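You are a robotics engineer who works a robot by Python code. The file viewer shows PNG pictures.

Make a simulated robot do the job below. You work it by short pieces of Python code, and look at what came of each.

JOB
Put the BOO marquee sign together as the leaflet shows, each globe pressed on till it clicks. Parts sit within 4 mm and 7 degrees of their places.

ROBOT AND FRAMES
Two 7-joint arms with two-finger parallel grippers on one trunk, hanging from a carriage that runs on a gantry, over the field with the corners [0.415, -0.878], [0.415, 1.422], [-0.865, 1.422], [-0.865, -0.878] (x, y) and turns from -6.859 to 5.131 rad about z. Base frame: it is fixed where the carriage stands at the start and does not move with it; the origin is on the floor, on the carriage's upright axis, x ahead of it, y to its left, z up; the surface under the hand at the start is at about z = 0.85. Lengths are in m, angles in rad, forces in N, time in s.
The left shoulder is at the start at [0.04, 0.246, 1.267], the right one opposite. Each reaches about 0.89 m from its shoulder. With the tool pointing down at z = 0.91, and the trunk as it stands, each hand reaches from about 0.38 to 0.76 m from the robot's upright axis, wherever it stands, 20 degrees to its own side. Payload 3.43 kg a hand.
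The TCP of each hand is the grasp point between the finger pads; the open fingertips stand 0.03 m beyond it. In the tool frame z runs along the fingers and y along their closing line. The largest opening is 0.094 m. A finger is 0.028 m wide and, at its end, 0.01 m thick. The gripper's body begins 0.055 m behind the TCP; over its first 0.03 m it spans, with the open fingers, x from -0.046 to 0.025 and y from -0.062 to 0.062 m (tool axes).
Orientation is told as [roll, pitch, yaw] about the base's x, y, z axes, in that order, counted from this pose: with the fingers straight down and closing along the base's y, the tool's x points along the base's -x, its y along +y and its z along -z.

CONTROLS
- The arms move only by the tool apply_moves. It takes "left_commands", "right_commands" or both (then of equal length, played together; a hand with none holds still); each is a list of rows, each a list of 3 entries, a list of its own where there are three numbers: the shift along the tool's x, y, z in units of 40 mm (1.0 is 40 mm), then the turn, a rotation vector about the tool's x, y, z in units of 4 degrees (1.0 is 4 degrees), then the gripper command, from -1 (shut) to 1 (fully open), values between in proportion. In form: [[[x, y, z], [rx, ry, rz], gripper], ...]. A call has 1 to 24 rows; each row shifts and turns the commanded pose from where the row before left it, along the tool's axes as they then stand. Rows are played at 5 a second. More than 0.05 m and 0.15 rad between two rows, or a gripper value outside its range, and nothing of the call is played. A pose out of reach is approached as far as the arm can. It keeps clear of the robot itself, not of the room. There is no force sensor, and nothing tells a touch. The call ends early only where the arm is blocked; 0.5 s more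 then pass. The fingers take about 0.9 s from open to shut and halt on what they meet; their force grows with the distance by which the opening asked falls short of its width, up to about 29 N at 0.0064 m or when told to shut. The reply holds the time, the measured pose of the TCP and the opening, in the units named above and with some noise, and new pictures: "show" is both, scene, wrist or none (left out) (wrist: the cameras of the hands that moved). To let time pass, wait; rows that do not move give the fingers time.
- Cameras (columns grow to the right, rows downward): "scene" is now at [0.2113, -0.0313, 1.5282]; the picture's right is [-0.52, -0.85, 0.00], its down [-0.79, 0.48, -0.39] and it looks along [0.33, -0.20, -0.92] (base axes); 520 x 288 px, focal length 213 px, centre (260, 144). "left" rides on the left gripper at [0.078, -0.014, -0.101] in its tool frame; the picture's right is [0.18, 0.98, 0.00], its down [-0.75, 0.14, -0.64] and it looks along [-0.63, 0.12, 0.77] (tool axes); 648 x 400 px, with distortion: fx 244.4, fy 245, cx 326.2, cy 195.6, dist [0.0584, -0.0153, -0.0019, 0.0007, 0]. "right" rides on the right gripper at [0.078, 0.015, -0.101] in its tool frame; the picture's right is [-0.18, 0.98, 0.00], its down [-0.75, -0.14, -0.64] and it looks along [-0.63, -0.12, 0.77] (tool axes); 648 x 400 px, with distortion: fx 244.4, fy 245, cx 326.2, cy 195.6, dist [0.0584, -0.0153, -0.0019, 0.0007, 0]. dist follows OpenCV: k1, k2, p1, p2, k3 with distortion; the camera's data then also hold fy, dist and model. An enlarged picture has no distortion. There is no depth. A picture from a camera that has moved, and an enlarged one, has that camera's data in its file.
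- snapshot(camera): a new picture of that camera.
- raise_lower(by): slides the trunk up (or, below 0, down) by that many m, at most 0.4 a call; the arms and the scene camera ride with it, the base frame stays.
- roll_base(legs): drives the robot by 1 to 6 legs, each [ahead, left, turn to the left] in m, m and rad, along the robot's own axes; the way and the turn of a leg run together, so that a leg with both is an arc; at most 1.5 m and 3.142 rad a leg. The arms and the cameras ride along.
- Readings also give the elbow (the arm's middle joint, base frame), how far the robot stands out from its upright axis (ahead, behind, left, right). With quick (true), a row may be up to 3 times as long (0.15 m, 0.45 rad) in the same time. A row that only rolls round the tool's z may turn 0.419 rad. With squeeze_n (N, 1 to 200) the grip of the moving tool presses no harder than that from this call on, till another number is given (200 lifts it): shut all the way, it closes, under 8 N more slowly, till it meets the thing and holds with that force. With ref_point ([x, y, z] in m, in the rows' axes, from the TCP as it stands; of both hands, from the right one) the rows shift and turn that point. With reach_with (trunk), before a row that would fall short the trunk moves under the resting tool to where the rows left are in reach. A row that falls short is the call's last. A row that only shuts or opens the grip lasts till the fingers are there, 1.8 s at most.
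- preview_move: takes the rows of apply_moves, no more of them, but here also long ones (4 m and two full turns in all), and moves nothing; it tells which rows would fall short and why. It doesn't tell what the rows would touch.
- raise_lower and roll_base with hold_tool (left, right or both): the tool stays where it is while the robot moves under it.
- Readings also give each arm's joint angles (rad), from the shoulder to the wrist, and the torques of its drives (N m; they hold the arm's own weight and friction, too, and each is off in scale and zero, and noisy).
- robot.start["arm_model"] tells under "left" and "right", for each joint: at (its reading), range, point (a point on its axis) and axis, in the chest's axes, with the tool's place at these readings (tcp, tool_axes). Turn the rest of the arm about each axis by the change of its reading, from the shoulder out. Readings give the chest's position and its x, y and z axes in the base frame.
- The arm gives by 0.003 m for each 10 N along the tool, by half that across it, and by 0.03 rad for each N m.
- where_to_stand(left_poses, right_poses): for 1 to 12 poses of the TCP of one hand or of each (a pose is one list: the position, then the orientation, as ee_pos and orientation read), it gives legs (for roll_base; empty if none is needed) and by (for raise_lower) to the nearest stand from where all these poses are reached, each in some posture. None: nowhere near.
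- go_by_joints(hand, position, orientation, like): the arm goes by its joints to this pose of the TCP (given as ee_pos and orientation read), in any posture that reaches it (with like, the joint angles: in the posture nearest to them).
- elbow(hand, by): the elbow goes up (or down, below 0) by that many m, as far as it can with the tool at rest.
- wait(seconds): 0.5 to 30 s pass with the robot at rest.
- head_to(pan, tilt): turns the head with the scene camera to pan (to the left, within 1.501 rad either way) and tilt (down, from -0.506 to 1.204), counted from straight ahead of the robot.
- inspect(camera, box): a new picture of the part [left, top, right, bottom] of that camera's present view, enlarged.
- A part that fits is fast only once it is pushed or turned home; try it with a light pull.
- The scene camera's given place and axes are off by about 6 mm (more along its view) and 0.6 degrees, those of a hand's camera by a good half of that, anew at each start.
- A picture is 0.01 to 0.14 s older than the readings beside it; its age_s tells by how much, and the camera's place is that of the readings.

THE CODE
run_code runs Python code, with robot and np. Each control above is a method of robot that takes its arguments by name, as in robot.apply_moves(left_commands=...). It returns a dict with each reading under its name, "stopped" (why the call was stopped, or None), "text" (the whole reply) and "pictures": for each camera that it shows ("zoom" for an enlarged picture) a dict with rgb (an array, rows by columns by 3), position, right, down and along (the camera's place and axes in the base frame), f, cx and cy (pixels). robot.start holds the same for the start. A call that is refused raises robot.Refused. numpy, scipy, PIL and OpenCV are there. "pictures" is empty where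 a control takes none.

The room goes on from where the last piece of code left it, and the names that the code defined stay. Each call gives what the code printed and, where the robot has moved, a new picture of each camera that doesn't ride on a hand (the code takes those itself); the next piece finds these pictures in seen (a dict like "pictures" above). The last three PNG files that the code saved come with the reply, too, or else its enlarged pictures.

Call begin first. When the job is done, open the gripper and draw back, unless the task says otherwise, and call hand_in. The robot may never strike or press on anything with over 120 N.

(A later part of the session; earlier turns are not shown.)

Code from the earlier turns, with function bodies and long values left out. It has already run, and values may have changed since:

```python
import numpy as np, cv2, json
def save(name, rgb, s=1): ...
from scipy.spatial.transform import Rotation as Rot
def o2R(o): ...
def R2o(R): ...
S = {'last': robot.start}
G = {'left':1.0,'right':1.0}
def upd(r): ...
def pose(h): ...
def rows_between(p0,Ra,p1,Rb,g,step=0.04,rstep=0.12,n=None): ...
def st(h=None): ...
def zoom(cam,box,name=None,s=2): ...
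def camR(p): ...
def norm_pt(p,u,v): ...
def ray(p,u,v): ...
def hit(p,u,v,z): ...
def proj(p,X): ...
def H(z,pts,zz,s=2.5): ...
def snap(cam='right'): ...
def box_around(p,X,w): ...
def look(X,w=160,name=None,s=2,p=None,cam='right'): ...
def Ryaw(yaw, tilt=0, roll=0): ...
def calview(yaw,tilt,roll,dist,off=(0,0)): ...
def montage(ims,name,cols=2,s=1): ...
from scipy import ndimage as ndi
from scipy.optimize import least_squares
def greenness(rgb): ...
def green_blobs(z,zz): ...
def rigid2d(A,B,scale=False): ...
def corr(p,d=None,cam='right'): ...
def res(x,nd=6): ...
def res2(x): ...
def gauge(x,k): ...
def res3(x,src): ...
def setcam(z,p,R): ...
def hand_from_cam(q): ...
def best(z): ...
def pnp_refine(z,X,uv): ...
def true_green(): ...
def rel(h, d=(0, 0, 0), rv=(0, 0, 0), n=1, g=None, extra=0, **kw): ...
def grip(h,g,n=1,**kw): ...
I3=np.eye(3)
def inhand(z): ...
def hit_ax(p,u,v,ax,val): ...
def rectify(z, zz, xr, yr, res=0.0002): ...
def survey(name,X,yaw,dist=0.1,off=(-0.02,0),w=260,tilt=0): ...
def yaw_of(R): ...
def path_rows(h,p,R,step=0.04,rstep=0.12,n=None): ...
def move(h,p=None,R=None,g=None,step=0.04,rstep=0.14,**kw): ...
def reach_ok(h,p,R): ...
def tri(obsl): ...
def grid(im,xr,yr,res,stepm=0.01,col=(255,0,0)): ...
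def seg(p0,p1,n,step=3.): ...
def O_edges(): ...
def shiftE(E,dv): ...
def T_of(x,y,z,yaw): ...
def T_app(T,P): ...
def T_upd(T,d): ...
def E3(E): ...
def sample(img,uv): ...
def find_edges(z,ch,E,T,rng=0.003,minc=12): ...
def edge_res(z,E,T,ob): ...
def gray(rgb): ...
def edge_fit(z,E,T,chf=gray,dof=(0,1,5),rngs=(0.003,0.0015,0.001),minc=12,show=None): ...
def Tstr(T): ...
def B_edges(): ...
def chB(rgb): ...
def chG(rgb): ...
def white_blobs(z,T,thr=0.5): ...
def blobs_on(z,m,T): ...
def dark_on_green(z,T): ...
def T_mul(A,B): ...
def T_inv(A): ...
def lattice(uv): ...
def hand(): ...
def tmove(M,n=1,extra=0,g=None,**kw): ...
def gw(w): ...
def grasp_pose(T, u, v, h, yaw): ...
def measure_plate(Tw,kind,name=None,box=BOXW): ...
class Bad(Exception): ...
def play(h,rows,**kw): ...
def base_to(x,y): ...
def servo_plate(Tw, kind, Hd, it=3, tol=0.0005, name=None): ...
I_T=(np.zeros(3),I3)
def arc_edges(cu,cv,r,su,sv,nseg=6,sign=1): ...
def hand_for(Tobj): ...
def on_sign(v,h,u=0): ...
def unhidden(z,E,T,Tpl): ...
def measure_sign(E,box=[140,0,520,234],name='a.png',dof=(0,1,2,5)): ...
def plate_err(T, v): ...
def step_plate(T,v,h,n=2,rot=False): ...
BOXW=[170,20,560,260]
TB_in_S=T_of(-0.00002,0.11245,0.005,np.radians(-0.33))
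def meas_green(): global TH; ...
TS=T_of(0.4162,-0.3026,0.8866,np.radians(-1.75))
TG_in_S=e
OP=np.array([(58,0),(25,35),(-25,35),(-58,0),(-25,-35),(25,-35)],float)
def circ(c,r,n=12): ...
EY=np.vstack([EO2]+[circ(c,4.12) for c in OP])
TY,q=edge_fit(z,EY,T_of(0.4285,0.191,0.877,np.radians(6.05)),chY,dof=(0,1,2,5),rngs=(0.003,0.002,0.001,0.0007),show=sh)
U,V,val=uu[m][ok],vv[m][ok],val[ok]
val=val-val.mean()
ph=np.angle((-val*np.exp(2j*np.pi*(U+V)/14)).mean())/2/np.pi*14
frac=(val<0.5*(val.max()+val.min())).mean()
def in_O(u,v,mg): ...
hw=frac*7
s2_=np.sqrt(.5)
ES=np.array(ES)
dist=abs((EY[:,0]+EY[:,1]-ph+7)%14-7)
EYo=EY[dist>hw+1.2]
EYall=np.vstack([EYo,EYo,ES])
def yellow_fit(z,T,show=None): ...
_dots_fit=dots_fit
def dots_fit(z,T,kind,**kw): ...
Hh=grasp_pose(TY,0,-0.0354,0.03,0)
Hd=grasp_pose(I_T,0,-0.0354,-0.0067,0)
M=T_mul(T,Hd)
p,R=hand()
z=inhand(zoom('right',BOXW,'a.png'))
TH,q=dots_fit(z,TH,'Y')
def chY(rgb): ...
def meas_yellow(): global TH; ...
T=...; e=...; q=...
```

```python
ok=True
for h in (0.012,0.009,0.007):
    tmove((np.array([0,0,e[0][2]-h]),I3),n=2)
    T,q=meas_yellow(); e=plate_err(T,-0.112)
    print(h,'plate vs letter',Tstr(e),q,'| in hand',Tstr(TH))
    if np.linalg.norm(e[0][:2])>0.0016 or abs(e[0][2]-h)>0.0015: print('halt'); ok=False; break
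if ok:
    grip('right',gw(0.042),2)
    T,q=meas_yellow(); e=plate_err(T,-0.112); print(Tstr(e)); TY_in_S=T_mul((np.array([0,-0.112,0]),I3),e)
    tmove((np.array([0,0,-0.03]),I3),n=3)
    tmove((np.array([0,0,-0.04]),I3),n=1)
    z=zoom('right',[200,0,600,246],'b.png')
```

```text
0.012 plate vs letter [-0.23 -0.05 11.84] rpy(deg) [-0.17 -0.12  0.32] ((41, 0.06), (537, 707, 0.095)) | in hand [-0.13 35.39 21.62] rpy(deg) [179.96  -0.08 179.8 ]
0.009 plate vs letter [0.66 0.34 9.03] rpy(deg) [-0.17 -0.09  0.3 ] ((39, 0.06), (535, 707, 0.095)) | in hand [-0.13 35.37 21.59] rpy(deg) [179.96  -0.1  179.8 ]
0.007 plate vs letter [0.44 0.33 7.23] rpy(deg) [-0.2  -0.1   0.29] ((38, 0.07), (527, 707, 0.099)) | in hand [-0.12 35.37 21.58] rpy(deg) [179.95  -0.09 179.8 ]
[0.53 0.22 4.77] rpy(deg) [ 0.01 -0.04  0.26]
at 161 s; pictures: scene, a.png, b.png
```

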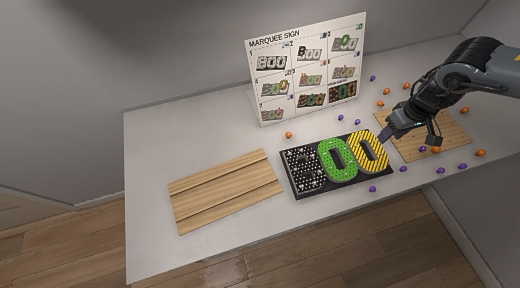

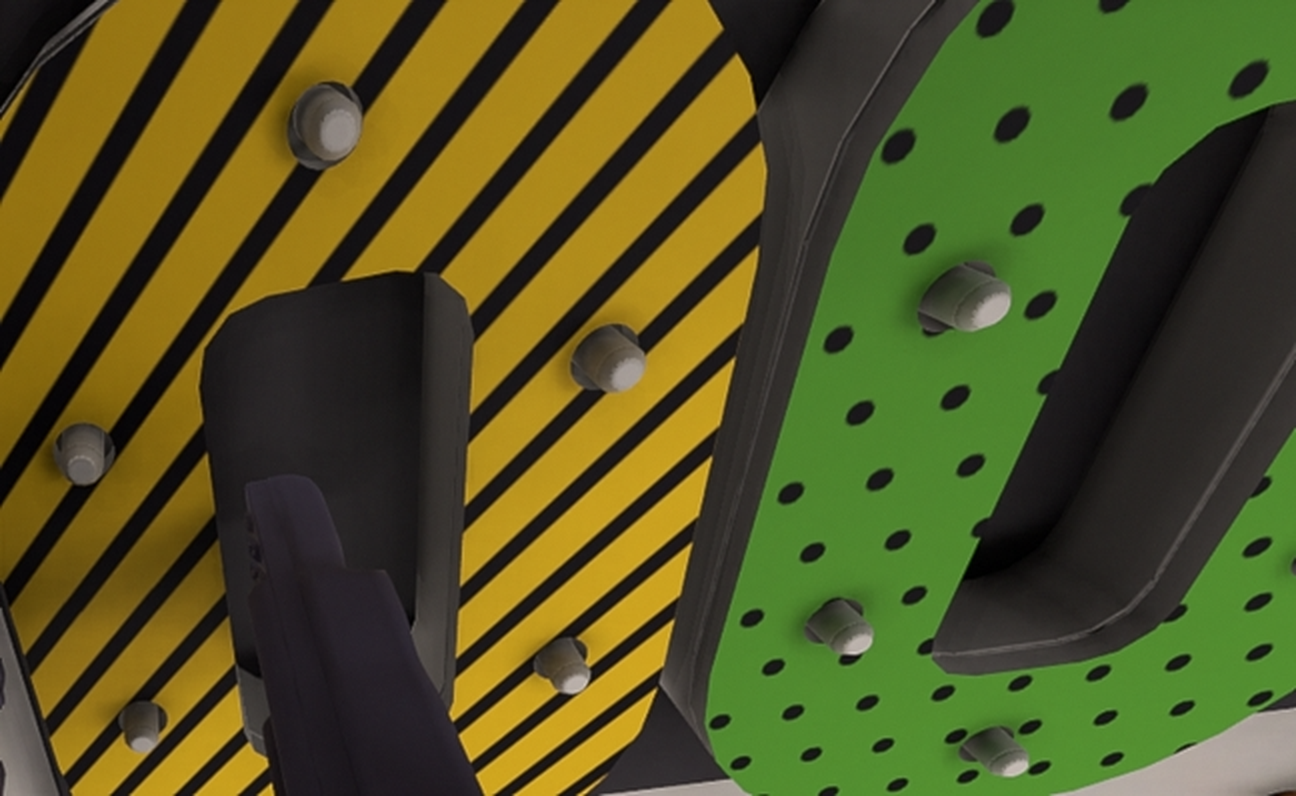

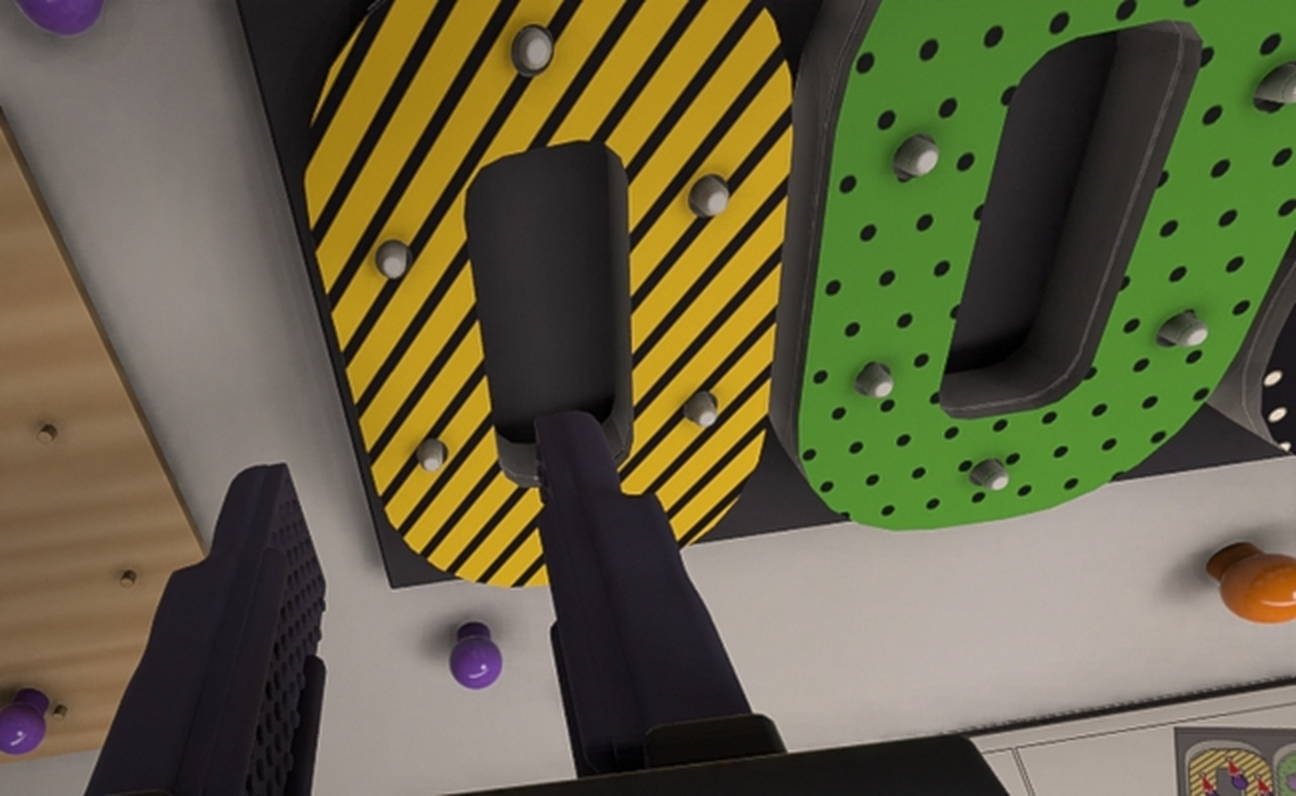

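```python
XL=np.array([0.577,-0.566,0.865])
move('right',[0.47,-0.55,0.97],Ryaw(0.0),g=gw(0.06))
za=best(look(XL,108,'a.png'))
zf=best(snap()); save('b.png',zf['rgb'],2)
r=upd(robot.head_to(pan=-0.8,tilt=1.1))
st('right')
```

```text
right [ 0.4704 -0.5509  0.9694] [ 0.    -0.001 -0.002] w 0.0601 q [-0.918, 2.14, 0.295, 1.339, -0.944, 0.476, 1.847] elb [0.2109, -0.4776, 1.3624]
t 163.5 base [0.0016, 0.0457, 0.002] chest [-0.0005, 0.0478, 1.2709]
at 163 s; pictures: scene, a.png, b.png
```

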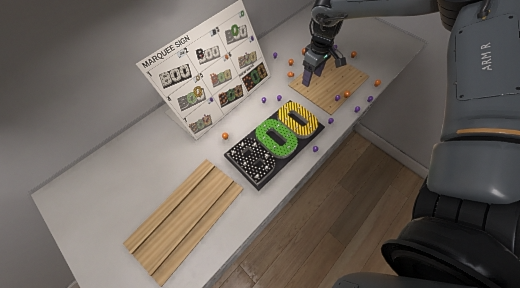

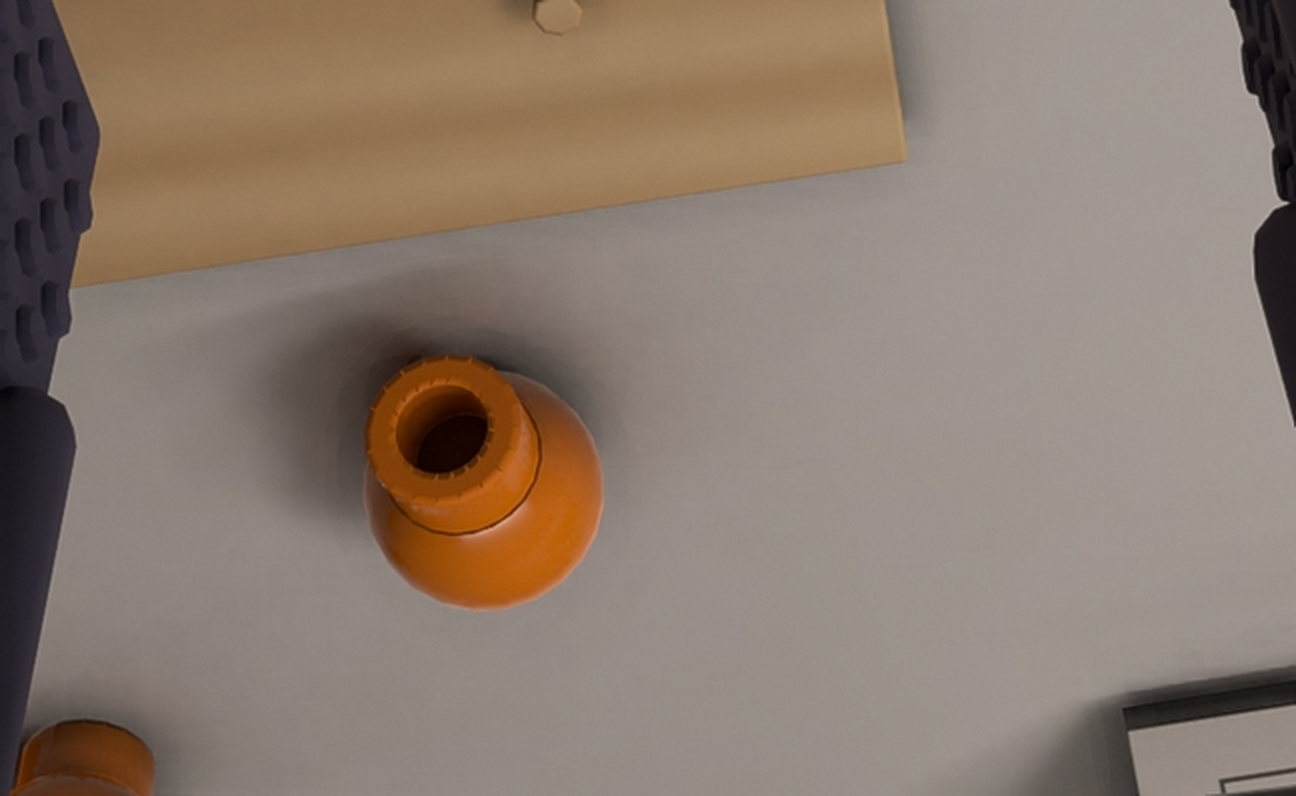

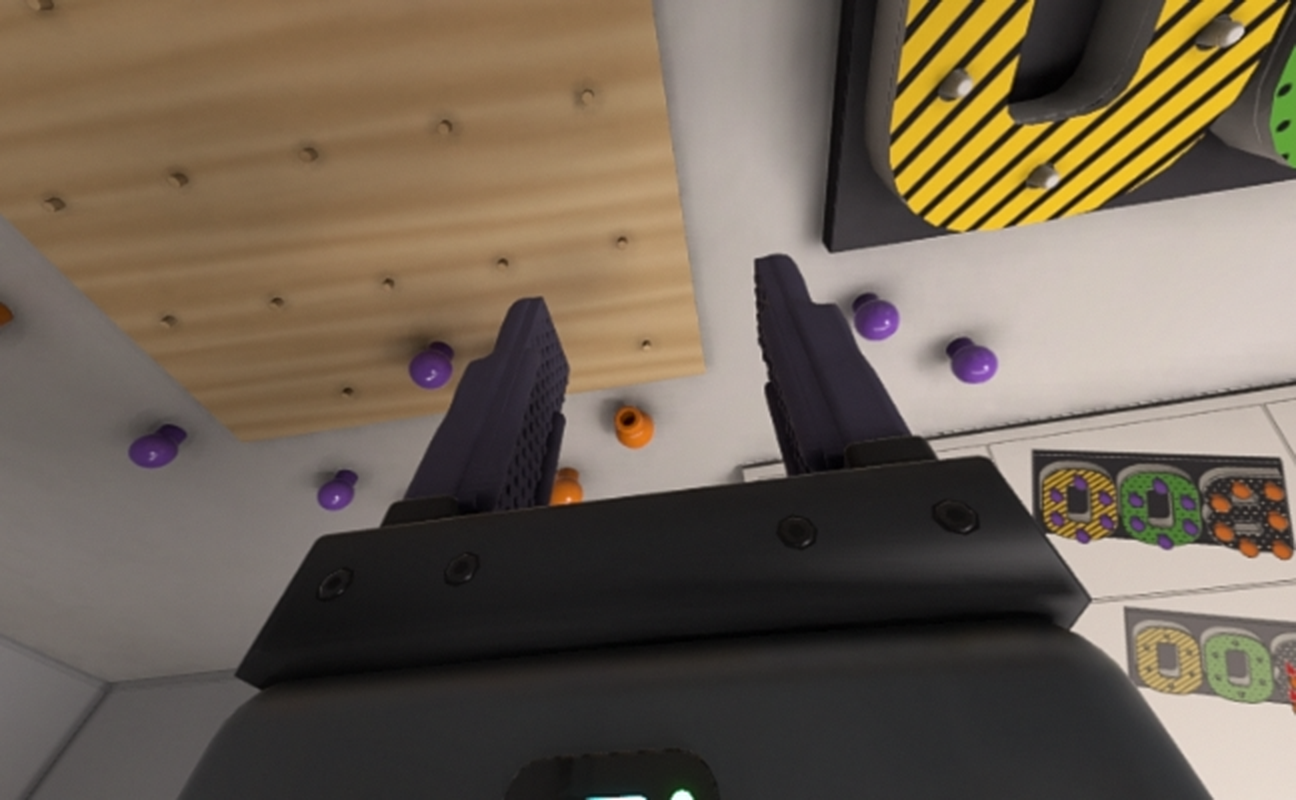

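```python
def gmask(rgb,kind):
    f=cv2.GaussianBlur(rgb.astype(np.float32),(0,0),0.8); R_,G_,B_=f[...,0],f[...,1],f[...,2]
    if kind=='o': m=((R_-G_)>0.33*R_)&((R_-B_)>0.5*R_)&(R_-G_>12)
    else: m=((B_-G_)>0.45*B_)&((R_-G_)>0.25*R_)&(B_-G_>14)
    return ndi.binary_fill_holes(ndi.binary_opening(m,iterations=1))
def pose_by_plate(Xp,kind,Tin):
    full=snap(); z=inhand(look(Xp,260,p=full)); T,q=dots_fit(z,T_mul(T_mul(T_inv(hand()),TS),Tin),kind)
    return T_mul(T_mul(TS,Tin),T_inv(T)),q
GV={'o':[],'p':[]}
XO=np.array([0.553,-0.183,0.87]); XP=np.array([0.533,-0.449,0.866])
def gview(kind,X,p,yaw,pl,Tin,tilt=0):
    ok,t=reach_ok('right',p,Ryaw(yaw,tilt))
    if not ok: print(t); return
    move('right',p,Ryaw(yaw,tilt))
    Hh,q=pose_by_plate(T_mul(TS,Tin)[0]+[0.03,0,0],pl,Tin); print(q,np.round((Hh[0]-hand()[0])*1000,1))
    z=setcam(look(X,108),*Hh); GV[kind].append(z)
G['right']=1.0
gview('p',XP,[0.47,-0.44,0.95],0.0,'Y',TY_in_S)
gview('p',XP,[0.50,-0.43,0.95],1.3,'Y',TY_in_S)
gview('p',XP,[0.50,-0.44,0.95],2.9,'Y',TY_in_S)
base_to(0,0.13)
gview('o',XO,[0.51,-0.19,0.95],2.9,'B',TB_in_S)
gview('o',XO,[0.51,-0.17,0.95],1.4,'B',TB_in_S)
gview('o',XO,[0.48,-0.19,0.95],0.0,'B',TB_in_S)
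ims=[]
for k in 'po':
    for z in GV[k]:
        im=z['rgb'].copy(); m=gmask(im,k); im[m&~ndi.binary_erosion(m)]=(0,255,0); ims.append(im)
montage(ims,'a.png',cols=3,s=0.8)
```

```text
(369, 707, 0.056) [ 1.7 -0.2 -0.2]
(373, 707, 0.053) [ 1.   0.8 -0.5]
(487, 707, 0.098) [0.5 1.6 0.7]
(62, 0.05) [-0.6  1.6  0.1]
(45, 0.04) [ 0.6  1.3 -0.2]
(48, 0.04) [-0.5  0.  -0.1]
at 179 s; pictures: scene, a.png
```

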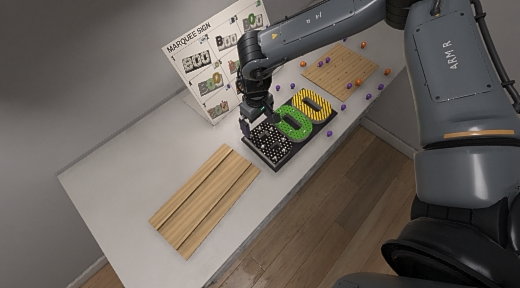

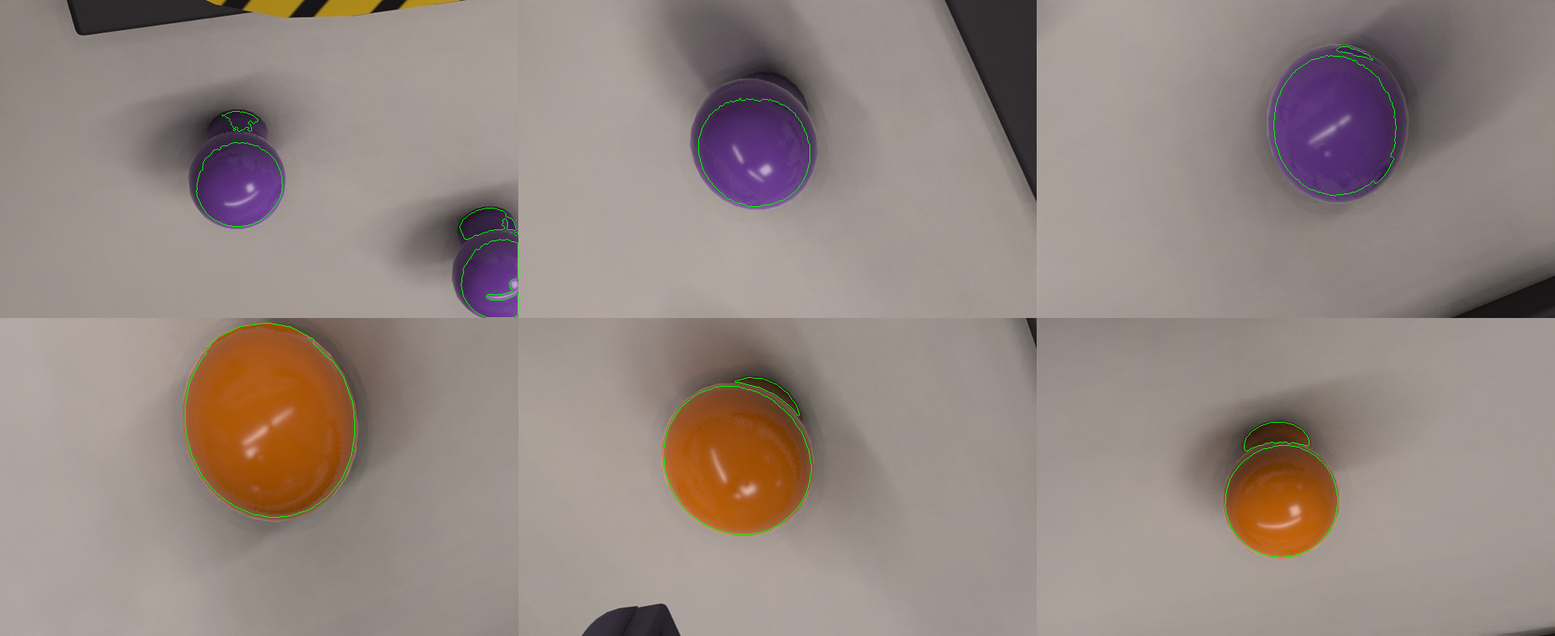

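```python
def dirs(z,uv):
    d=np.c_[(uv[:,0]-z['cx'])/z['f'],(uv[:,1]-z['cy'])/z['f'],np.ones(len(uv))]@camR(z).T
    return d/np.linalg.norm(d,axis=1)[:,None]
def basis(a):
    a=a/np.linalg.norm(a); e1=np.cross(a,[1,0,0] if abs(a[0])<0.8 else [0,1,0]); e1/=np.linalg.norm(e1); return e1,np.cross(a,e1)
def search(z,P,N,rng,minc=25,kind=None):
    ts=np.arange(-rng,rng+1e-9,0.00004)
    uv=proj(z,(P[:,None]+ts[None,:,None]*N[:,None]).reshape(-1,3)); f=z['rgb'].astype(float)
    pr=np.stack([sample(f[...,c],uv).reshape(len(P),-1) for c in range(3)],2); ok=~np.isnan(pr).any((1,2)); pr=np.nan_to_num(pr)
    g3=ndi.gaussian_filter1d(pr,2.5,axis=1,order=1,mode='nearest')*25
    g=np.linalg.norm(g3,axis=2)+1.0*np.linalg.norm(g3-g3.mean(2,keepdims=True),axis=2)
    j=g.argmax(1); ok&=(g.max(1)>minc)&(j>1)&(j<len(ts)-2)
    return uv.reshape(len(P),-1,2)[np.arange(len(P)),j][ok]
def sph_pts(z,c,R,n=90):
    v=c-z['position']; Dd=np.linalg.norm(v); e1,e2=basis(v); a=np.arange(n)*2*np.pi/n
    N=np.outer(np.cos(a),e1)+np.outer(np.sin(a),e2)
    return c-(R/Dd)**2*v+R*np.sqrt(1-(R/Dd)**2)*N,N
def sph_res(z,uv,c,R): return (np.linalg.norm(np.cross(dirs(z,uv),c-z['position']),axis=1)-R)*1000
def neck_pts(z,c,R,b,r,n=72):
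    a=b-c; e1,e2=basis(a); t=np.arange(n)*2*np.pi/n; N=np.outer(np.cos(t),e1)+np.outer(np.sin(t),e2); P=b+r*N
    d=P-z['position']; d/=np.linalg.norm(d,axis=1)[:,None]
    vis=(np.linalg.norm(np.cross(d,c-z['position']),axis=1)>R+0.0007)&((N*d).sum(1)<0.02)
    return P[vis],N[vis]
def neck_res(z,uv,c,b,r):
    a=(b-c)/np.linalg.norm(b-c); d=dirs(z,uv); X=z['position']+d*(((b-z['position'])@a)/(d@a))[:,None]
    return (np.linalg.norm(X-b,axis=1)-r)*1000
def coarse(z,kind,X,R):
    m=gmask(z['rgb'],kind); dt=ndi.distance_transform_edt(np.pad(m,1))[1:-1,1:-1]; u0,v0=proj(z,X)[0]
    lab,n=ndi.label(m); cands=[]
    rp=z['f']*R/np.linalg.norm(X-z['position'])
    for i in range(1,n+1):
        d=np.where(lab==i,dt,0); mx=d.max()
        if mx<0.45*rp: continue
        ys,xs=np.nonzero(d>0.8*mx); cands.append((np.hypot(xs.mean()-u0,ys.mean()-v0),xs.mean(),ys.mean()))
    _,u,v=min(cands); return np.array([u,v])
GEO={'o':dict(R=0.012,r=0.0075,L=0.02),'p':dict(R=0.009,r=0.006,L=0.016)}
for k,X in (('o',XO),('p',XP)):
    Z=GV[k]; c,e=tri([(z,*coarse(z,k,X,GEO[k]['R'])) for z in Z]); R=GEO[k]['R']
    for rng in (0.0025,0.0012,0.0006):
        ob=[search(z,*sph_pts(z,c,R),rng) for z in Z]
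        s=least_squares(lambda x:np.concatenate([sph_res(z,o,x[:3],x[3]) for z,o in zip(Z,ob)]),np.r_[c,R],loss='cauchy',f_scale=0.15,x_scale=0.001)
        c,R=s.x[:3],s.x[3]
    print(k,c*1000,R*1000,np.median(abs(s.fun)))
    GEO[k]['R']=R; GEO[k]['c']=c
ims=[]
for k in 'po':
    for z in GV[k][:2] if k=='p' else GV[k][1:]:
        im=z['rgb'].copy(); g=GEO[k]
        for u,v in proj(z,sph_pts(z,g['c'],g['R'],40)[0]): cv2.circle(im,(int(round(u)),int(round(v))),1,(0,255,0),-1)
        b=np.r_[g['c'][:2],0.851]
        for u,v in proj(z,neck_pts(z,g['c'],g['R'],b,g['r'],36)[0]): cv2.circle(im,(int(round(u)),int(round(v))),1,(0,255,255),-1)
        ims.append(im)
montage(ims,'a.png')
```

```text
o [ 558.6774 -186.5087  869.5983] 11.815306528428136 0.04522549268426261
p [ 536.2385 -453.9762  868.0431] 9.799464660041977 0.0807503246104983
at 179 s; pictures: a.png
```

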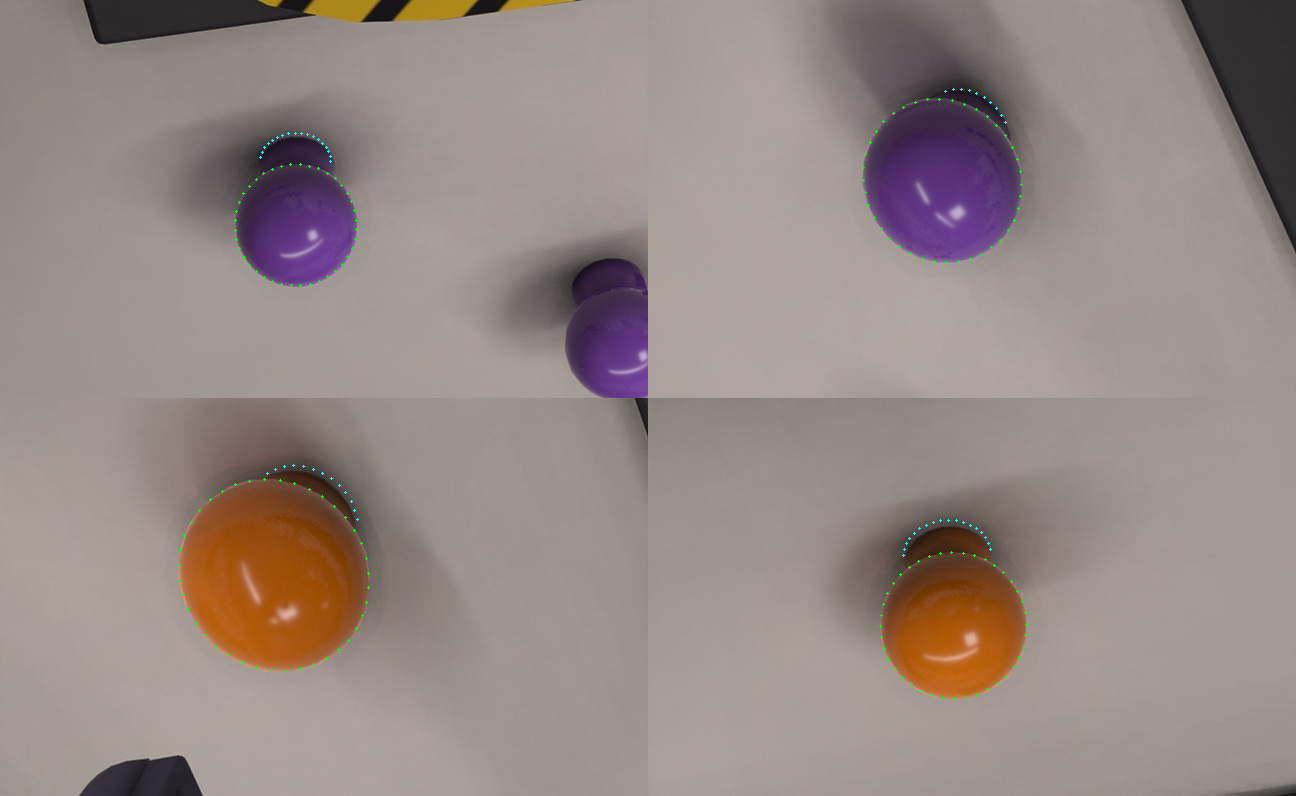

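```python
for k in 'op':
    g=GEO[k]; c=g['c']; Z=GV[k][:2] if k=='p' else GV[k][1:]; L_,r_=c[2]-0.852,g['r']
    for rng in (0.0012,0.0006):
        ob=[search(z,*neck_pts(z,c,g['R'],c-[0,0,L_],r_),rng,12) for z in Z]
        s=least_squares(lambda x:np.concatenate([neck_res(z,o,c,c-[0,0,x[0]],x[1]) for z,o in zip(Z,ob)]),[L_,r_],loss='cauchy',f_scale=0.15,x_scale=0.001); L_,r_=s.x
    print(k,L_,r_,c[2]-L_,np.median(abs(s.fun)),[len(o) for o in ob]); g['L'],g['r']=L_,r_
# peg views over B
BP=np.array([(58,36),(58,-5),(29,-35),(0,36),(-29,-35),(-58,36),(-58,-5)],float)
PV={'B':[],'G':[],'Y':[]}
TIN={'B':TB_in_S,'G':TG_in_S,'Y':TY_in_S}
def plate_view(pl,yaw,d=0.075,off=0.0):
    Tw=T_mul(TS,TIN[pl]); R=Ryaw(yaw); move('right',Tw[0]-R@np.array([off,0,d]),R)
    z=inhand(look(Tw[0],300)); T,q=dots_fit(z,T_mul(T_inv(hand()),Tw),pl); print(pl,q,Tstr(T_mul(hand(),T)))
    PV[pl].append(setcam(z,*T_inv(T)))
for yaw in (0,1.57,3.14): plate_view('B',yaw)
montage([z['rgb'] for z in PV['B']],'a.png')
```

```text
o 0.0167379277910384 0.007533607561450214 0.852860388743272 0.05008000499828139 [20, 36]
p 0.015249196921194518 0.006551919446324833 0.8527938985340822 0.06319527203294505 [35, 21]
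B (79, 0.06) [ 419.14 -190.23  890.63] rpy(deg) [-0.05 -0.08 -2.02]
B (86, 0.06) [ 419.35 -192.34  891.69] rpy(deg) [ 0.08  0.08 -2.01]
B (78, 0.05) [ 420.26 -191.41  891.09] rpy(deg) [-0.11 -0.1  -2.  ]
at 185 s; pictures: scene, a.png
```

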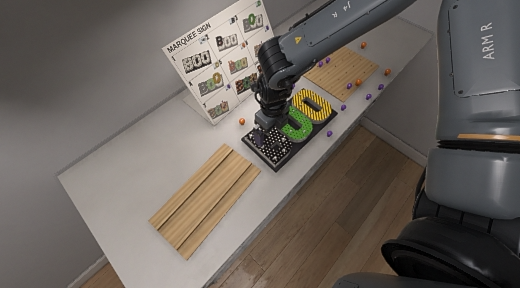

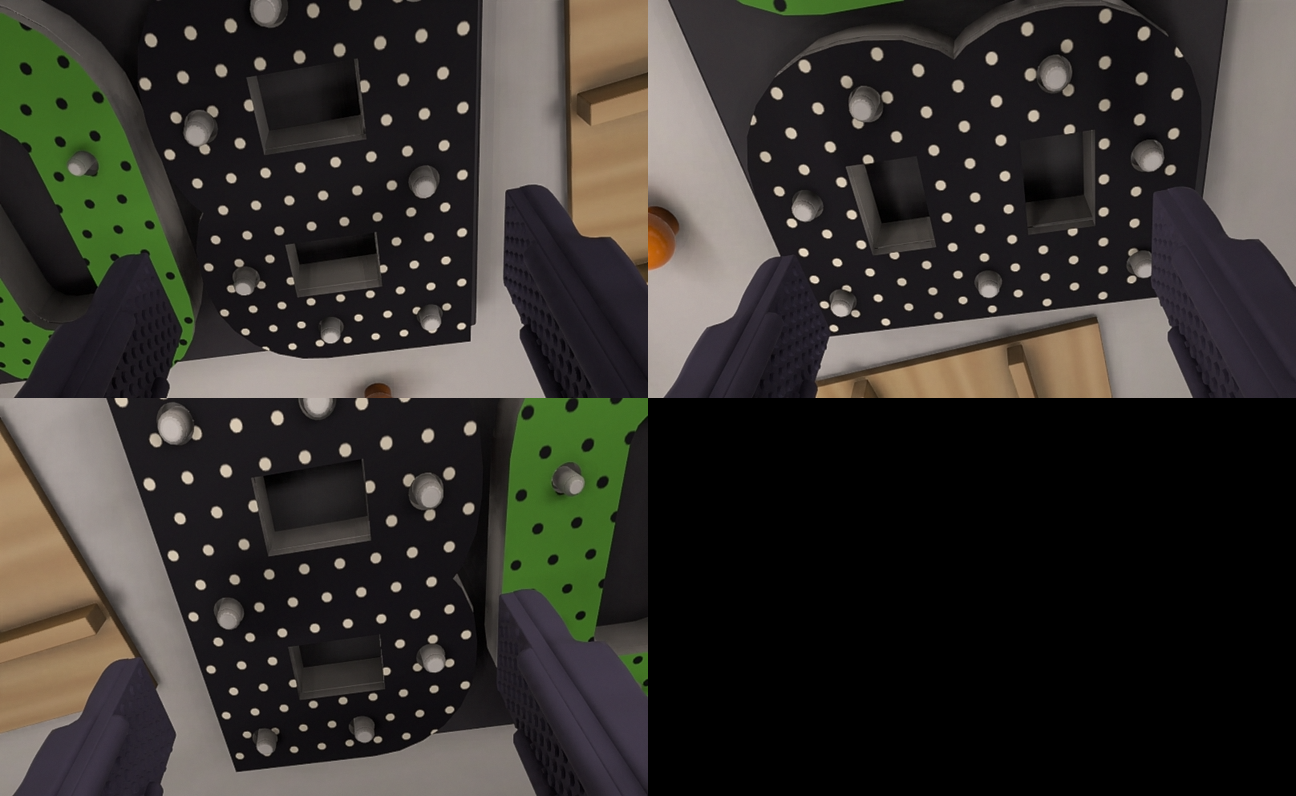

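```python
def fit_peg(Z,p0,r0):
    p=np.array(p0,float); r=r0; t=np.arange(36)*2*np.pi/36; N=np.c_[np.cos(t),np.sin(t),0*t]
    E=np.c_[0*t,0*t,N[:,:2]]
    for rng in (0.001,0.0007,0.0005):
        E[:,:2]=N[:,:2]*r*1000
        ob=[find_edges(z,gray(z['rgb']),E,(p,I3),rng,10) for z in Z]
        def f(x):
            out=[]
            for z,o in zip(Z,ob):
                if len(o)<8: continue
                d=dirs(z,o[:,1:]); X=z['position']+d*((x[2]-z['position'][2])/d[:,2])[:,None]
                out.append((np.linalg.norm(X[:,:2]-x[:2],axis=1)-x[3])*1000)
            return np.concatenate(out+[[(x[2]-p0[2])*300]])
        s=least_squares(f,np.r_[p,r],loss='cauchy',f_scale=0.15,x_scale=0.001); p,r=s.x[:3],s.x[3]
    return p,r,len(s.fun)
def pegs_nominal(pl):
    P=(BP+[0,112]) if pl=='B' else (OP if pl=='G' else OP+[0,-112])
    return T_app(T_inv(TIN[pl]),np.c_[P,np.full(len(P),10.)]/1000)
PEG={}
def survey_pegs(pl,r0,name):
    ims=[];out=[]
    for p0 in pegs_nominal(pl):
        p,r,n=fit_peg(PV[pl],p0,r0); out.append(p); print(np.round(p*1000,2),'d',np.round((p-p0)*1000,2),round(r*1000,2),n)
    for z in PV[pl]:
        for p in out:
            im=rectify(z,p[2],(p[0]-0.008,p[0]+0.008),(p[1]-0.008,p[1]+0.008),0.0001); cv2.circle(im,(80,80),int(r0*1e4),(255,0,0),1); ims.append(im)
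    montage(ims,name,cols=len(out)); return np.array(out)
PEG['B']=survey_pegs('B',0.0028,'a.png')
```

```text
[57.79 34.92  7.08] d [-0.02 -0.97  2.08] 3.09 106
[58.27 -5.99  6.63] d [ 0.22 -0.88  1.63] 3.1 92
[ 29.32 -35.45   7.16] d [ 0.1  -0.17  2.16] 2.97 109
[-0.1  34.37  7.39] d [ 0.08 -1.18  2.39] 3.08 109
[-28.72 -35.71   7.17] d [ 0.06 -0.1   2.17] 3.03 109
[-58.16  34.6    6.72] d [ 0.03 -0.62  1.72] 2.93 70
[-58.1   -6.43   6.48] d [-0.15 -0.65  1.48] 3.22 98
at 185 s; pictures: a.png
```

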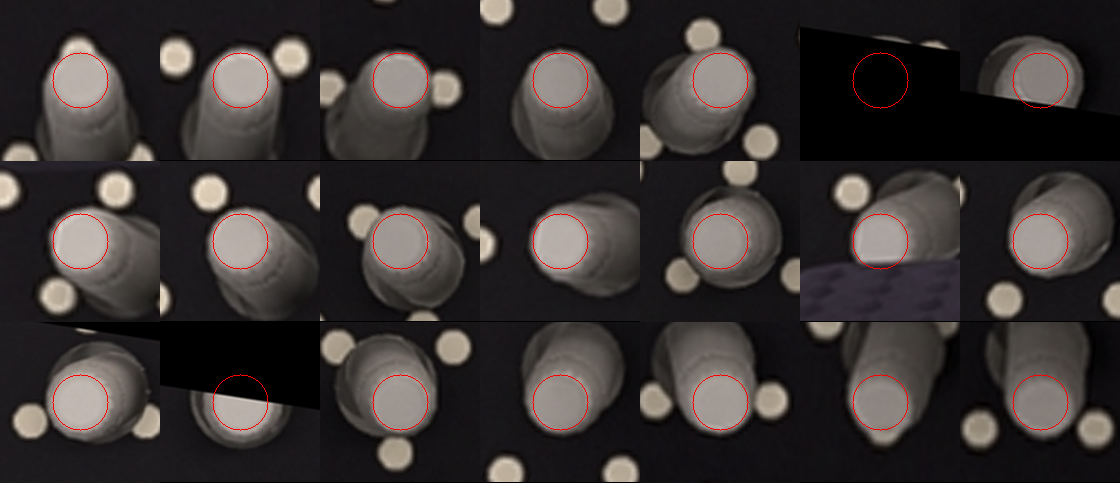

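```python
BP=np.array([(58,35),(58,-6),(29,-35),(0,35),(-29,-35),(-58,35),(-58,-6)],float)
def show_pegs(pl,zt,r0,name):
    ims=[]
    for z in PV[pl]:
        for p in pegs_nominal(pl):
            im=rectify(z,zt,(p[0]-0.007,p[0]+0.007),(p[1]-0.007,p[1]+0.007),0.00007); cv2.circle(im,(100,100),int(r0/0.00007),(255,0,0),1); ims.append(im[:200,:200])
    montage(ims,name,cols=len(pegs_nominal(pl)))
show_pegs('B',0.006,0.0027,'a.png'); show_pegs('B',0.007,0.0027,'b.png')
```

```text
at 185 s; pictures: a.png, b.png
```

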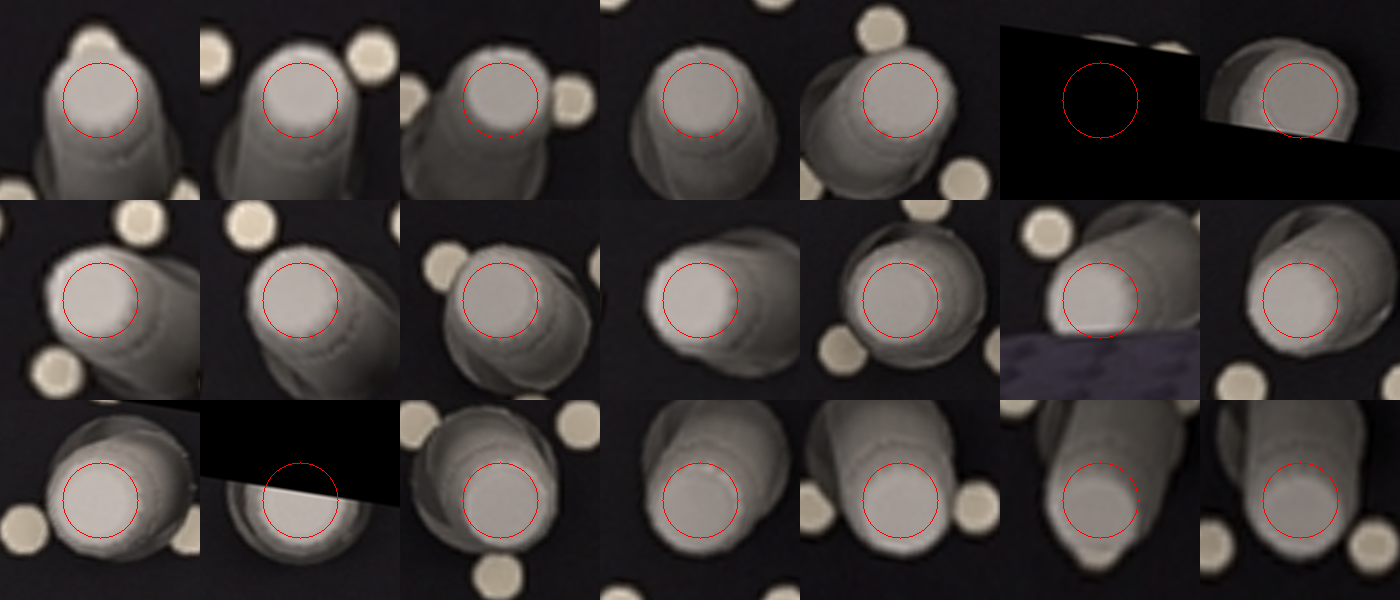

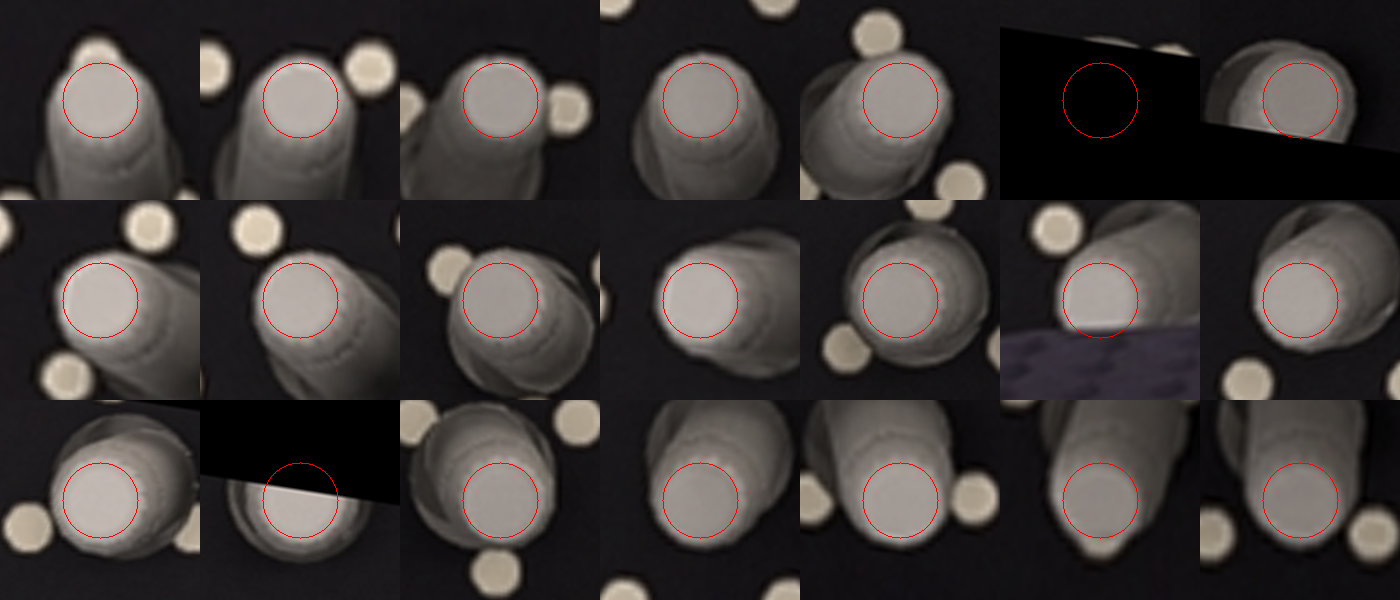

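```python
ZT=0.8528; GZ=0.0215; GY=0.0004
def zoom_hand(c,w=108):
    p=dict(f=244.4,fy=245.,cx=326.2,cy=195.6,dist=np.array([0.0584,-0.0153,-0.0019,0.0007,0]))
    return inhand(zoom('right',box_around(inhand(p),c,w)))
def draw_globe(z,kind,c,b=None,extra=None):
    g=GEO[kind]; im=z['rgb'].copy()
    for u,v in proj(z,sph_pts(z,c,g['R'],36)[0]): cv2.circle(im,(int(round(u)),int(round(v))),1,(0,255,0),-1)
    if b is not None:
        P=neck_pts(z,c,g['R'],b,g['r'],36)[0]
        if len(P):
            for u,v in proj(z,P): cv2.circle(im,(int(round(u)),int(round(v))),1,(0,255,255),-1)
    if extra is not None:
        for u,v in proj(z,extra): cv2.circle(im,(int(round(u)),int(round(v))),1,(255,0,0),-1)
    return im
def fit_sphere(z,kind,c0,use_coarse=True,plane=None,rngs=(0.0025,0.0012,0.0006)):
    g=GEO[kind]; R=g['R']; c=np.array(c0,float)
    if use_coarse:
        d=dirs(z,coarse(z,kind,c,R)[None])[0]; c=z['position']+d*np.linalg.norm(c-z['position'])
    for rng in rngs:
        ob=search(z,*sph_pts(z,c,R),rng)
        def f(x):
            r=sph_res(z,ob,x,R)
            return r if plane is None else np.r_[r,np.full(4,((x-plane[0])@plane[1])*plane[2])]
        s=least_squares(f,c,loss='cauchy',f_scale=max(0.12,rng*150),x_scale=0.001); c=s.x
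    return c,int((abs(sph_res(z,ob,c,R))<0.2).sum())
def fit_neck(z,kind,c,a0,rngs=(0.0018,0.001,0.0005)):
    g=GEO[kind]; a=np.array(a0,float); n=0
    for rng in rngs:
        P,N=neck_pts(z,c,g['R'],c+g['L']*a,g['r'],120)
        if len(P)<5: return a,0
        ob=search(z,P,N,rng,12)
        if len(ob)<5: return a,0
        e1,e2=basis(a)
        def A(x): v=a+x[0]*e1+x[1]*e2; return v/np.linalg.norm(v)
        s=least_squares(lambda x:neck_res(z,ob,c,c+g['L']*A(x),g['r']),[0,0],loss='cauchy',f_scale=0.15,x_scale=0.05); a=A(s.x); n=int((abs(s.fun)<0.2).sum())
    return a,n
def see_globe(kind,Xw,w=108):
    Hh=hand(); c0=T_app(T_inv(Hh),Xw); z=zoom_hand(c0,w)
    c,n=fit_sphere(z,kind,c0); up=Hh[1].T@[0,0,-1.]
    a,m=fit_neck(z,kind,c,up)
    return c,a,(n,m),z
def approach(kind,Xw,yaw,hov=0.028):
    g=GEO[kind]; R=Ryaw(yaw); G['right']=gw(2*g['R']+0.016)
    p=np.array(Xw)-R@np.array([0,GY,GZ+hov+0.015]); ok,t=reach_ok('right',p,R)
    if not ok: raise Bad(t)
    move('right',p,R)
    c,a,q,z=see_globe(kind,Xw,150); Xw=T_app(hand(),c); print('globe at',np.round(Xw*1000,1),'axis',np.round(hand()[1]@a,2),q)
    tmove((c-[0,GY,GZ+hov-0.006],I3),n=2)
    c,a,q,z=see_globe(kind,Xw); Xw=T_app(hand(),c); print('globe at',np.round(Xw*1000,1),'axis',np.round(hand()[1]@a,2),q,'in hand',np.round(c*1000,2))
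    save('a.png',draw_globe(z,kind,c,c+GEO[kind]['L']*a))
    return Xw,c
move('right',[0.5,-0.19,0.97],Ryaw(0))
Xw,c=approach('o',GEO['o']['c'],0.0)
```

```text
Traceback (most recent call last):
  File "code55", line 54, in <module>
    Xw,c=approach('o',GEO['o']['c'],0.0)
         ~~~~~~~~^^^^^^^^^^^^^^^^^^^^^^^
  File "code55", line 46, in approach
    if not ok: raise Bad(t)
               ^^^^^^^^^^^^
Bad: right hand would fall short: row 2 (row 2: joint 1, 2 at its end (1 is at the shoulder); short by 0.013 m and 0.0 rad; another posture of the arm reaches the last pose; with reach_with the robot looks for a place from which the rows are in reach)
at 190 s; pictures: scene
```

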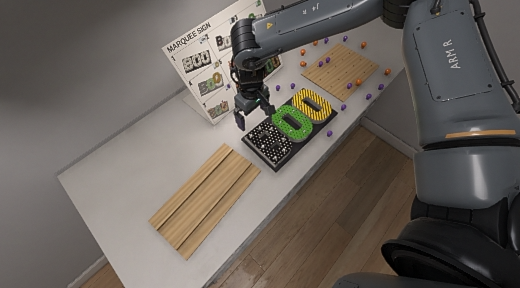

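```python
AM=robot.start['arm_model']['right']; Q0=np.array(AM['at']); QR=np.array(AM['range']); PT=np.array(AM['point']); AX=np.array(AM['axis']); AX/=np.linalg.norm(AX,axis=1)[:,None]
def fk(q):
    p=np.array(AM['tcp'],float); R=np.array(AM['tool_axes'],float).T
    for i in range(6,-1,-1):
        Q=Rot.from_rotvec(AX[i]*(q[i]-Q0[i])).as_matrix(); p=PT[i]+Q@(p-PT[i]); R=Q@R
    return p,R
q=np.array(S['last']['right_joint angles']); print(fk(q)[0]+S['last']['chest position'],hand()[0])
def ik_margin(prel,R,q0=None,free7=True):
    q0=np.array([-0.8,2.2,0.4,1.8,-1.0,0.3,2.0]) if q0 is None else np.array(q0)
    def f(q):
        p,Rq=fk(q); m=np.minimum(q-QR[:,0],QR[:,1]-q)[:6]
        return np.r_[(p-prel)*100,Rot.from_matrix(Rq@R.T).as_rotvec()*30,0.03*np.exp(-m/0.15)]
    s=least_squares(f,q0,max_nfev=60); m=np.minimum(s.x-QR[:,0],QR[:,1]-s.x)[:6]
    return (m.min() if np.abs(s.fun[:6]).max()<0.05 else -9),s.x
for dz in (-0.37,-0.27):
    print('dz',dz,' cols y=',np.arange(-0.2,-0.76,-0.1))
    for x in (0.25,0.32,0.4,0.48,0.56,0.64):
        print(x,[round(ik_margin(np.array([x,y,dz]),Ryaw(0))[0],2) for y in np.arange(-0.2,-0.76,-0.1)])
```

```text
[ 0.5002 -0.1908  0.9703] [ 0.499 -0.189  0.97 ]
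dz -0.37  cols y= [-0.2 -0.3 -0.4 -0.5 -0.6 -0.7]
0.25 [np.float64(-0.06), np.float64(0.02), np.float64(0.15), np.float64(0.36), np.float64(0.62), np.float64(0.68)]
0.32 [np.float64(-0.03), np.float64(0.16), np.float64(0.31), np.float64(0.51), np.float64(0.66), np.float64(0.61)]
0.4 [np.float64(-0.05), np.float64(0.1), np.float64(0.23), np.float64(0.32), np.float64(0.31), np.float64(0.14)]
0.48 [np.float64(-0.11), np.float64(0.01), np.float64(0.09), np.float64(0.12), np.float64(0.06), np.float64(-0.15)]
0.56 [np.float64(-0.21), np.float64(-0.1), np.float64(-0.05), np.float64(-0.06), np.float64(-0.18), -9]
0.64 [np.float64(-0.39), np.float64(-0.27), np.float64(-0.22), np.float64(-0.3), -9, -9]
dz -0.27  cols y= [-0.2 -0.3 -0.4 -0.5 -0.6 -0.7]
0.25 [np.float64(-0.15), np.float64(-0.14), np.float64(0.0), np.float64(0.23), np.float64(0.47), np.float64(0.51)]
0.32 [np.float64(0.08), np.float64(0.08), np.float64(0.2), np.float64(0.39), np.float64(0.51), np.float64(0.43)]
0.4 [np.float64(0.08), np.float64(0.28), np.float64(0.42), np.float64(0.47), np.float64(0.49), np.float64(0.48)]
0.48 [np.float64(-0.01), np.float64(0.15), np.float64(0.28), np.float64(0.34), np.float64(0.31), np.float64(0.15)]
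0.56 [np.float64(-0.12), np.float64(0.01), np.float64(0.1), np.float64(0.12), np.float64(0.06), np.float64(-0.24)]
0.64 [np.float64(-0.32), np.float64(-0.19), np.float64(-0.14), np.float64(-0.13), -9, -9]
at 190 s; pictures: none, as the robot has not moved
```

```python
move('right',[0.42,-0.22,1.06],Ryaw(0))
r=upd(robot.raise_lower(by=-0.07)); st()
def stand_for(X,xr=(0.30,0.47),yr=(-0.66,-0.37)):
    bx,by,_=S['last']['robot x, y, heading']; rx,ry=X[0]-bx,X[1]-by
    if xr[0]<=rx<=xr[1] and yr[0]<=ry<=yr[1]: return
    nx=X[0]-np.clip(rx,xr[0]+0.02,xr[1]-0.02); ny=X[1]-np.clip(ry,yr[0]+0.03,yr[1]-0.03)
    p,R=hand(); assert p[2]>0.96
    tgt=np.array([0.40+bx,np.clip(ry,yr[0]+0.03,yr[1]-0.03)+by,p[2]])
    move('right',tgt,R)
    base_to(nx,ny); print('base',S['last']['robot x, y, heading'])
stand_for(GEO['o']['c']); st('right')
Xw,c=approach('o',GEO['o']['c'],0.0)
```

```text
left [0.2975 0.6546 1.1295] [-0.003 -0.003 -0.001] w 0.094 q [0.34, 2.196, -0.209, 2.028, -1.456, 0.607, 1.888] elb [-0.0013, 0.6573, 1.3933]
right [ 0.4215 -0.2195  0.9891] [0.008 0.003 0.004] w 0.0401 q [-0.745, 2.152, 0.681, 2.047, -1.236, 0.304, 2.485] elb [0.1965, -0.3832, 1.335]
t 192.8 base [-0.0014, 0.1324, 0.005] chest [-0.0022, 0.1332, 1.2006]
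base [0.1092, 0.2096, 0.005]
right [ 0.5111 -0.1849  0.9895] [0.005 0.001 0.006] w 0.0401 q [-0.548, 2.07, 0.459, 2.07, -1.234, 0.305, 2.365] elb [0.268, -0.3225, 1.3326]
t 195.3 base [0.1092, 0.2096, 0.005] chest [0.1082, 0.2138, 1.2002]
globe at [ 557.7 -187.8  869.7] axis [ 0.11 -0.01 -0.99] (85, 0)
globe at [ 558.1 -187.5  869.4] axis [ 0.01  0.   -1.  ] (90, 31) in hand [ 1.98  1.91 44.7 ]
at 197 s; pictures: scene, a.png
```

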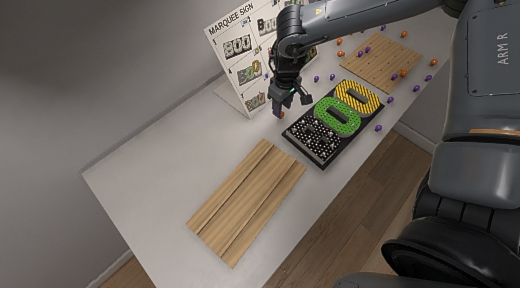

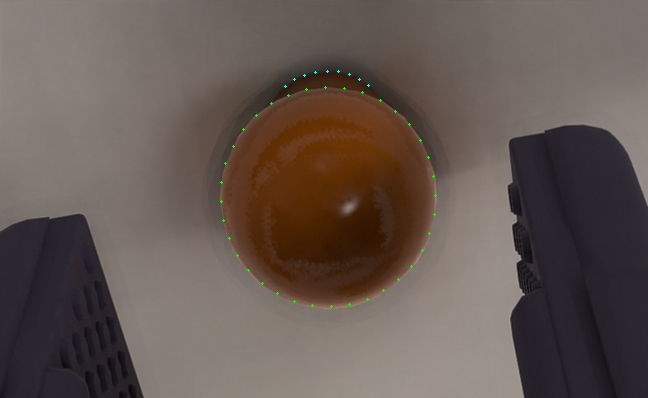

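```python
def see_held(kind,c0,a0=(0,0,1.),coarse_=False):
    z=zoom_hand(c0); c,n=fit_sphere(z,kind,c0,coarse_); a,m=fit_neck(z,kind,c,a0)
    return c,a,(n,m),z
def tilt_str(a): return 'tilt(deg) %.1f %.1f'%(np.degrees(a[0]),np.degrees(a[1]))
def take(kind,c,sq=25):
    goal=np.array([0,GY,GZ]); tmove((c-goal,I3),n=3); ims=[]
    for i in range(4):
        c,a,q,z=see_held(kind,goal,coarse_=True); e=c-goal; print(' pre-grip err',np.round(e*1000,2),tilt_str(a),q)
        if (abs(e[1])<0.0006 and abs(e[0])<0.002 and abs(e[2])<0.0015) or i==3: break
        tmove((e*0.7,I3))
    ims.append(draw_globe(z,kind,c,c+GEO[kind]['L']*a))
    grip('right',gw(2*GEO[kind]['R']+0.005),1)
    grip('right',-1,1,squeeze_n=6); grip('right',-1,2,squeeze_n=sq)
    c,a,q,z=see_held(kind,c); print(' gripped',np.round(c*1000,2),tilt_str(a),q,S['last']['right_gripper_width'])
    tmove((np.array([0,0,-0.03]),I3),n=2)
    c,a,q,z=see_held(kind,c,a); print(' lifted',np.round(c*1000,2),tilt_str(a),q,S['last']['right_gripper_width'])
    ims.append(draw_globe(z,kind,c,c+GEO[kind]['L']*a)); montage(ims,'a.png')
    return c,a
cH,aH=take('o',c)
```

```text
pre-grip err [-0.51  0.41 -0.03] tilt(deg) -1.1 -0.4 (81, 41)
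 gripped [-0.33  0.4  21.55] tilt(deg) -1.2 -0.1 (65, 39) 0.022
 lifted [-0.41  0.36 21.65] tilt(deg) -1.0 -0.1 (57, 40) 0.0219
at 201 s; pictures: scene, a.png
```

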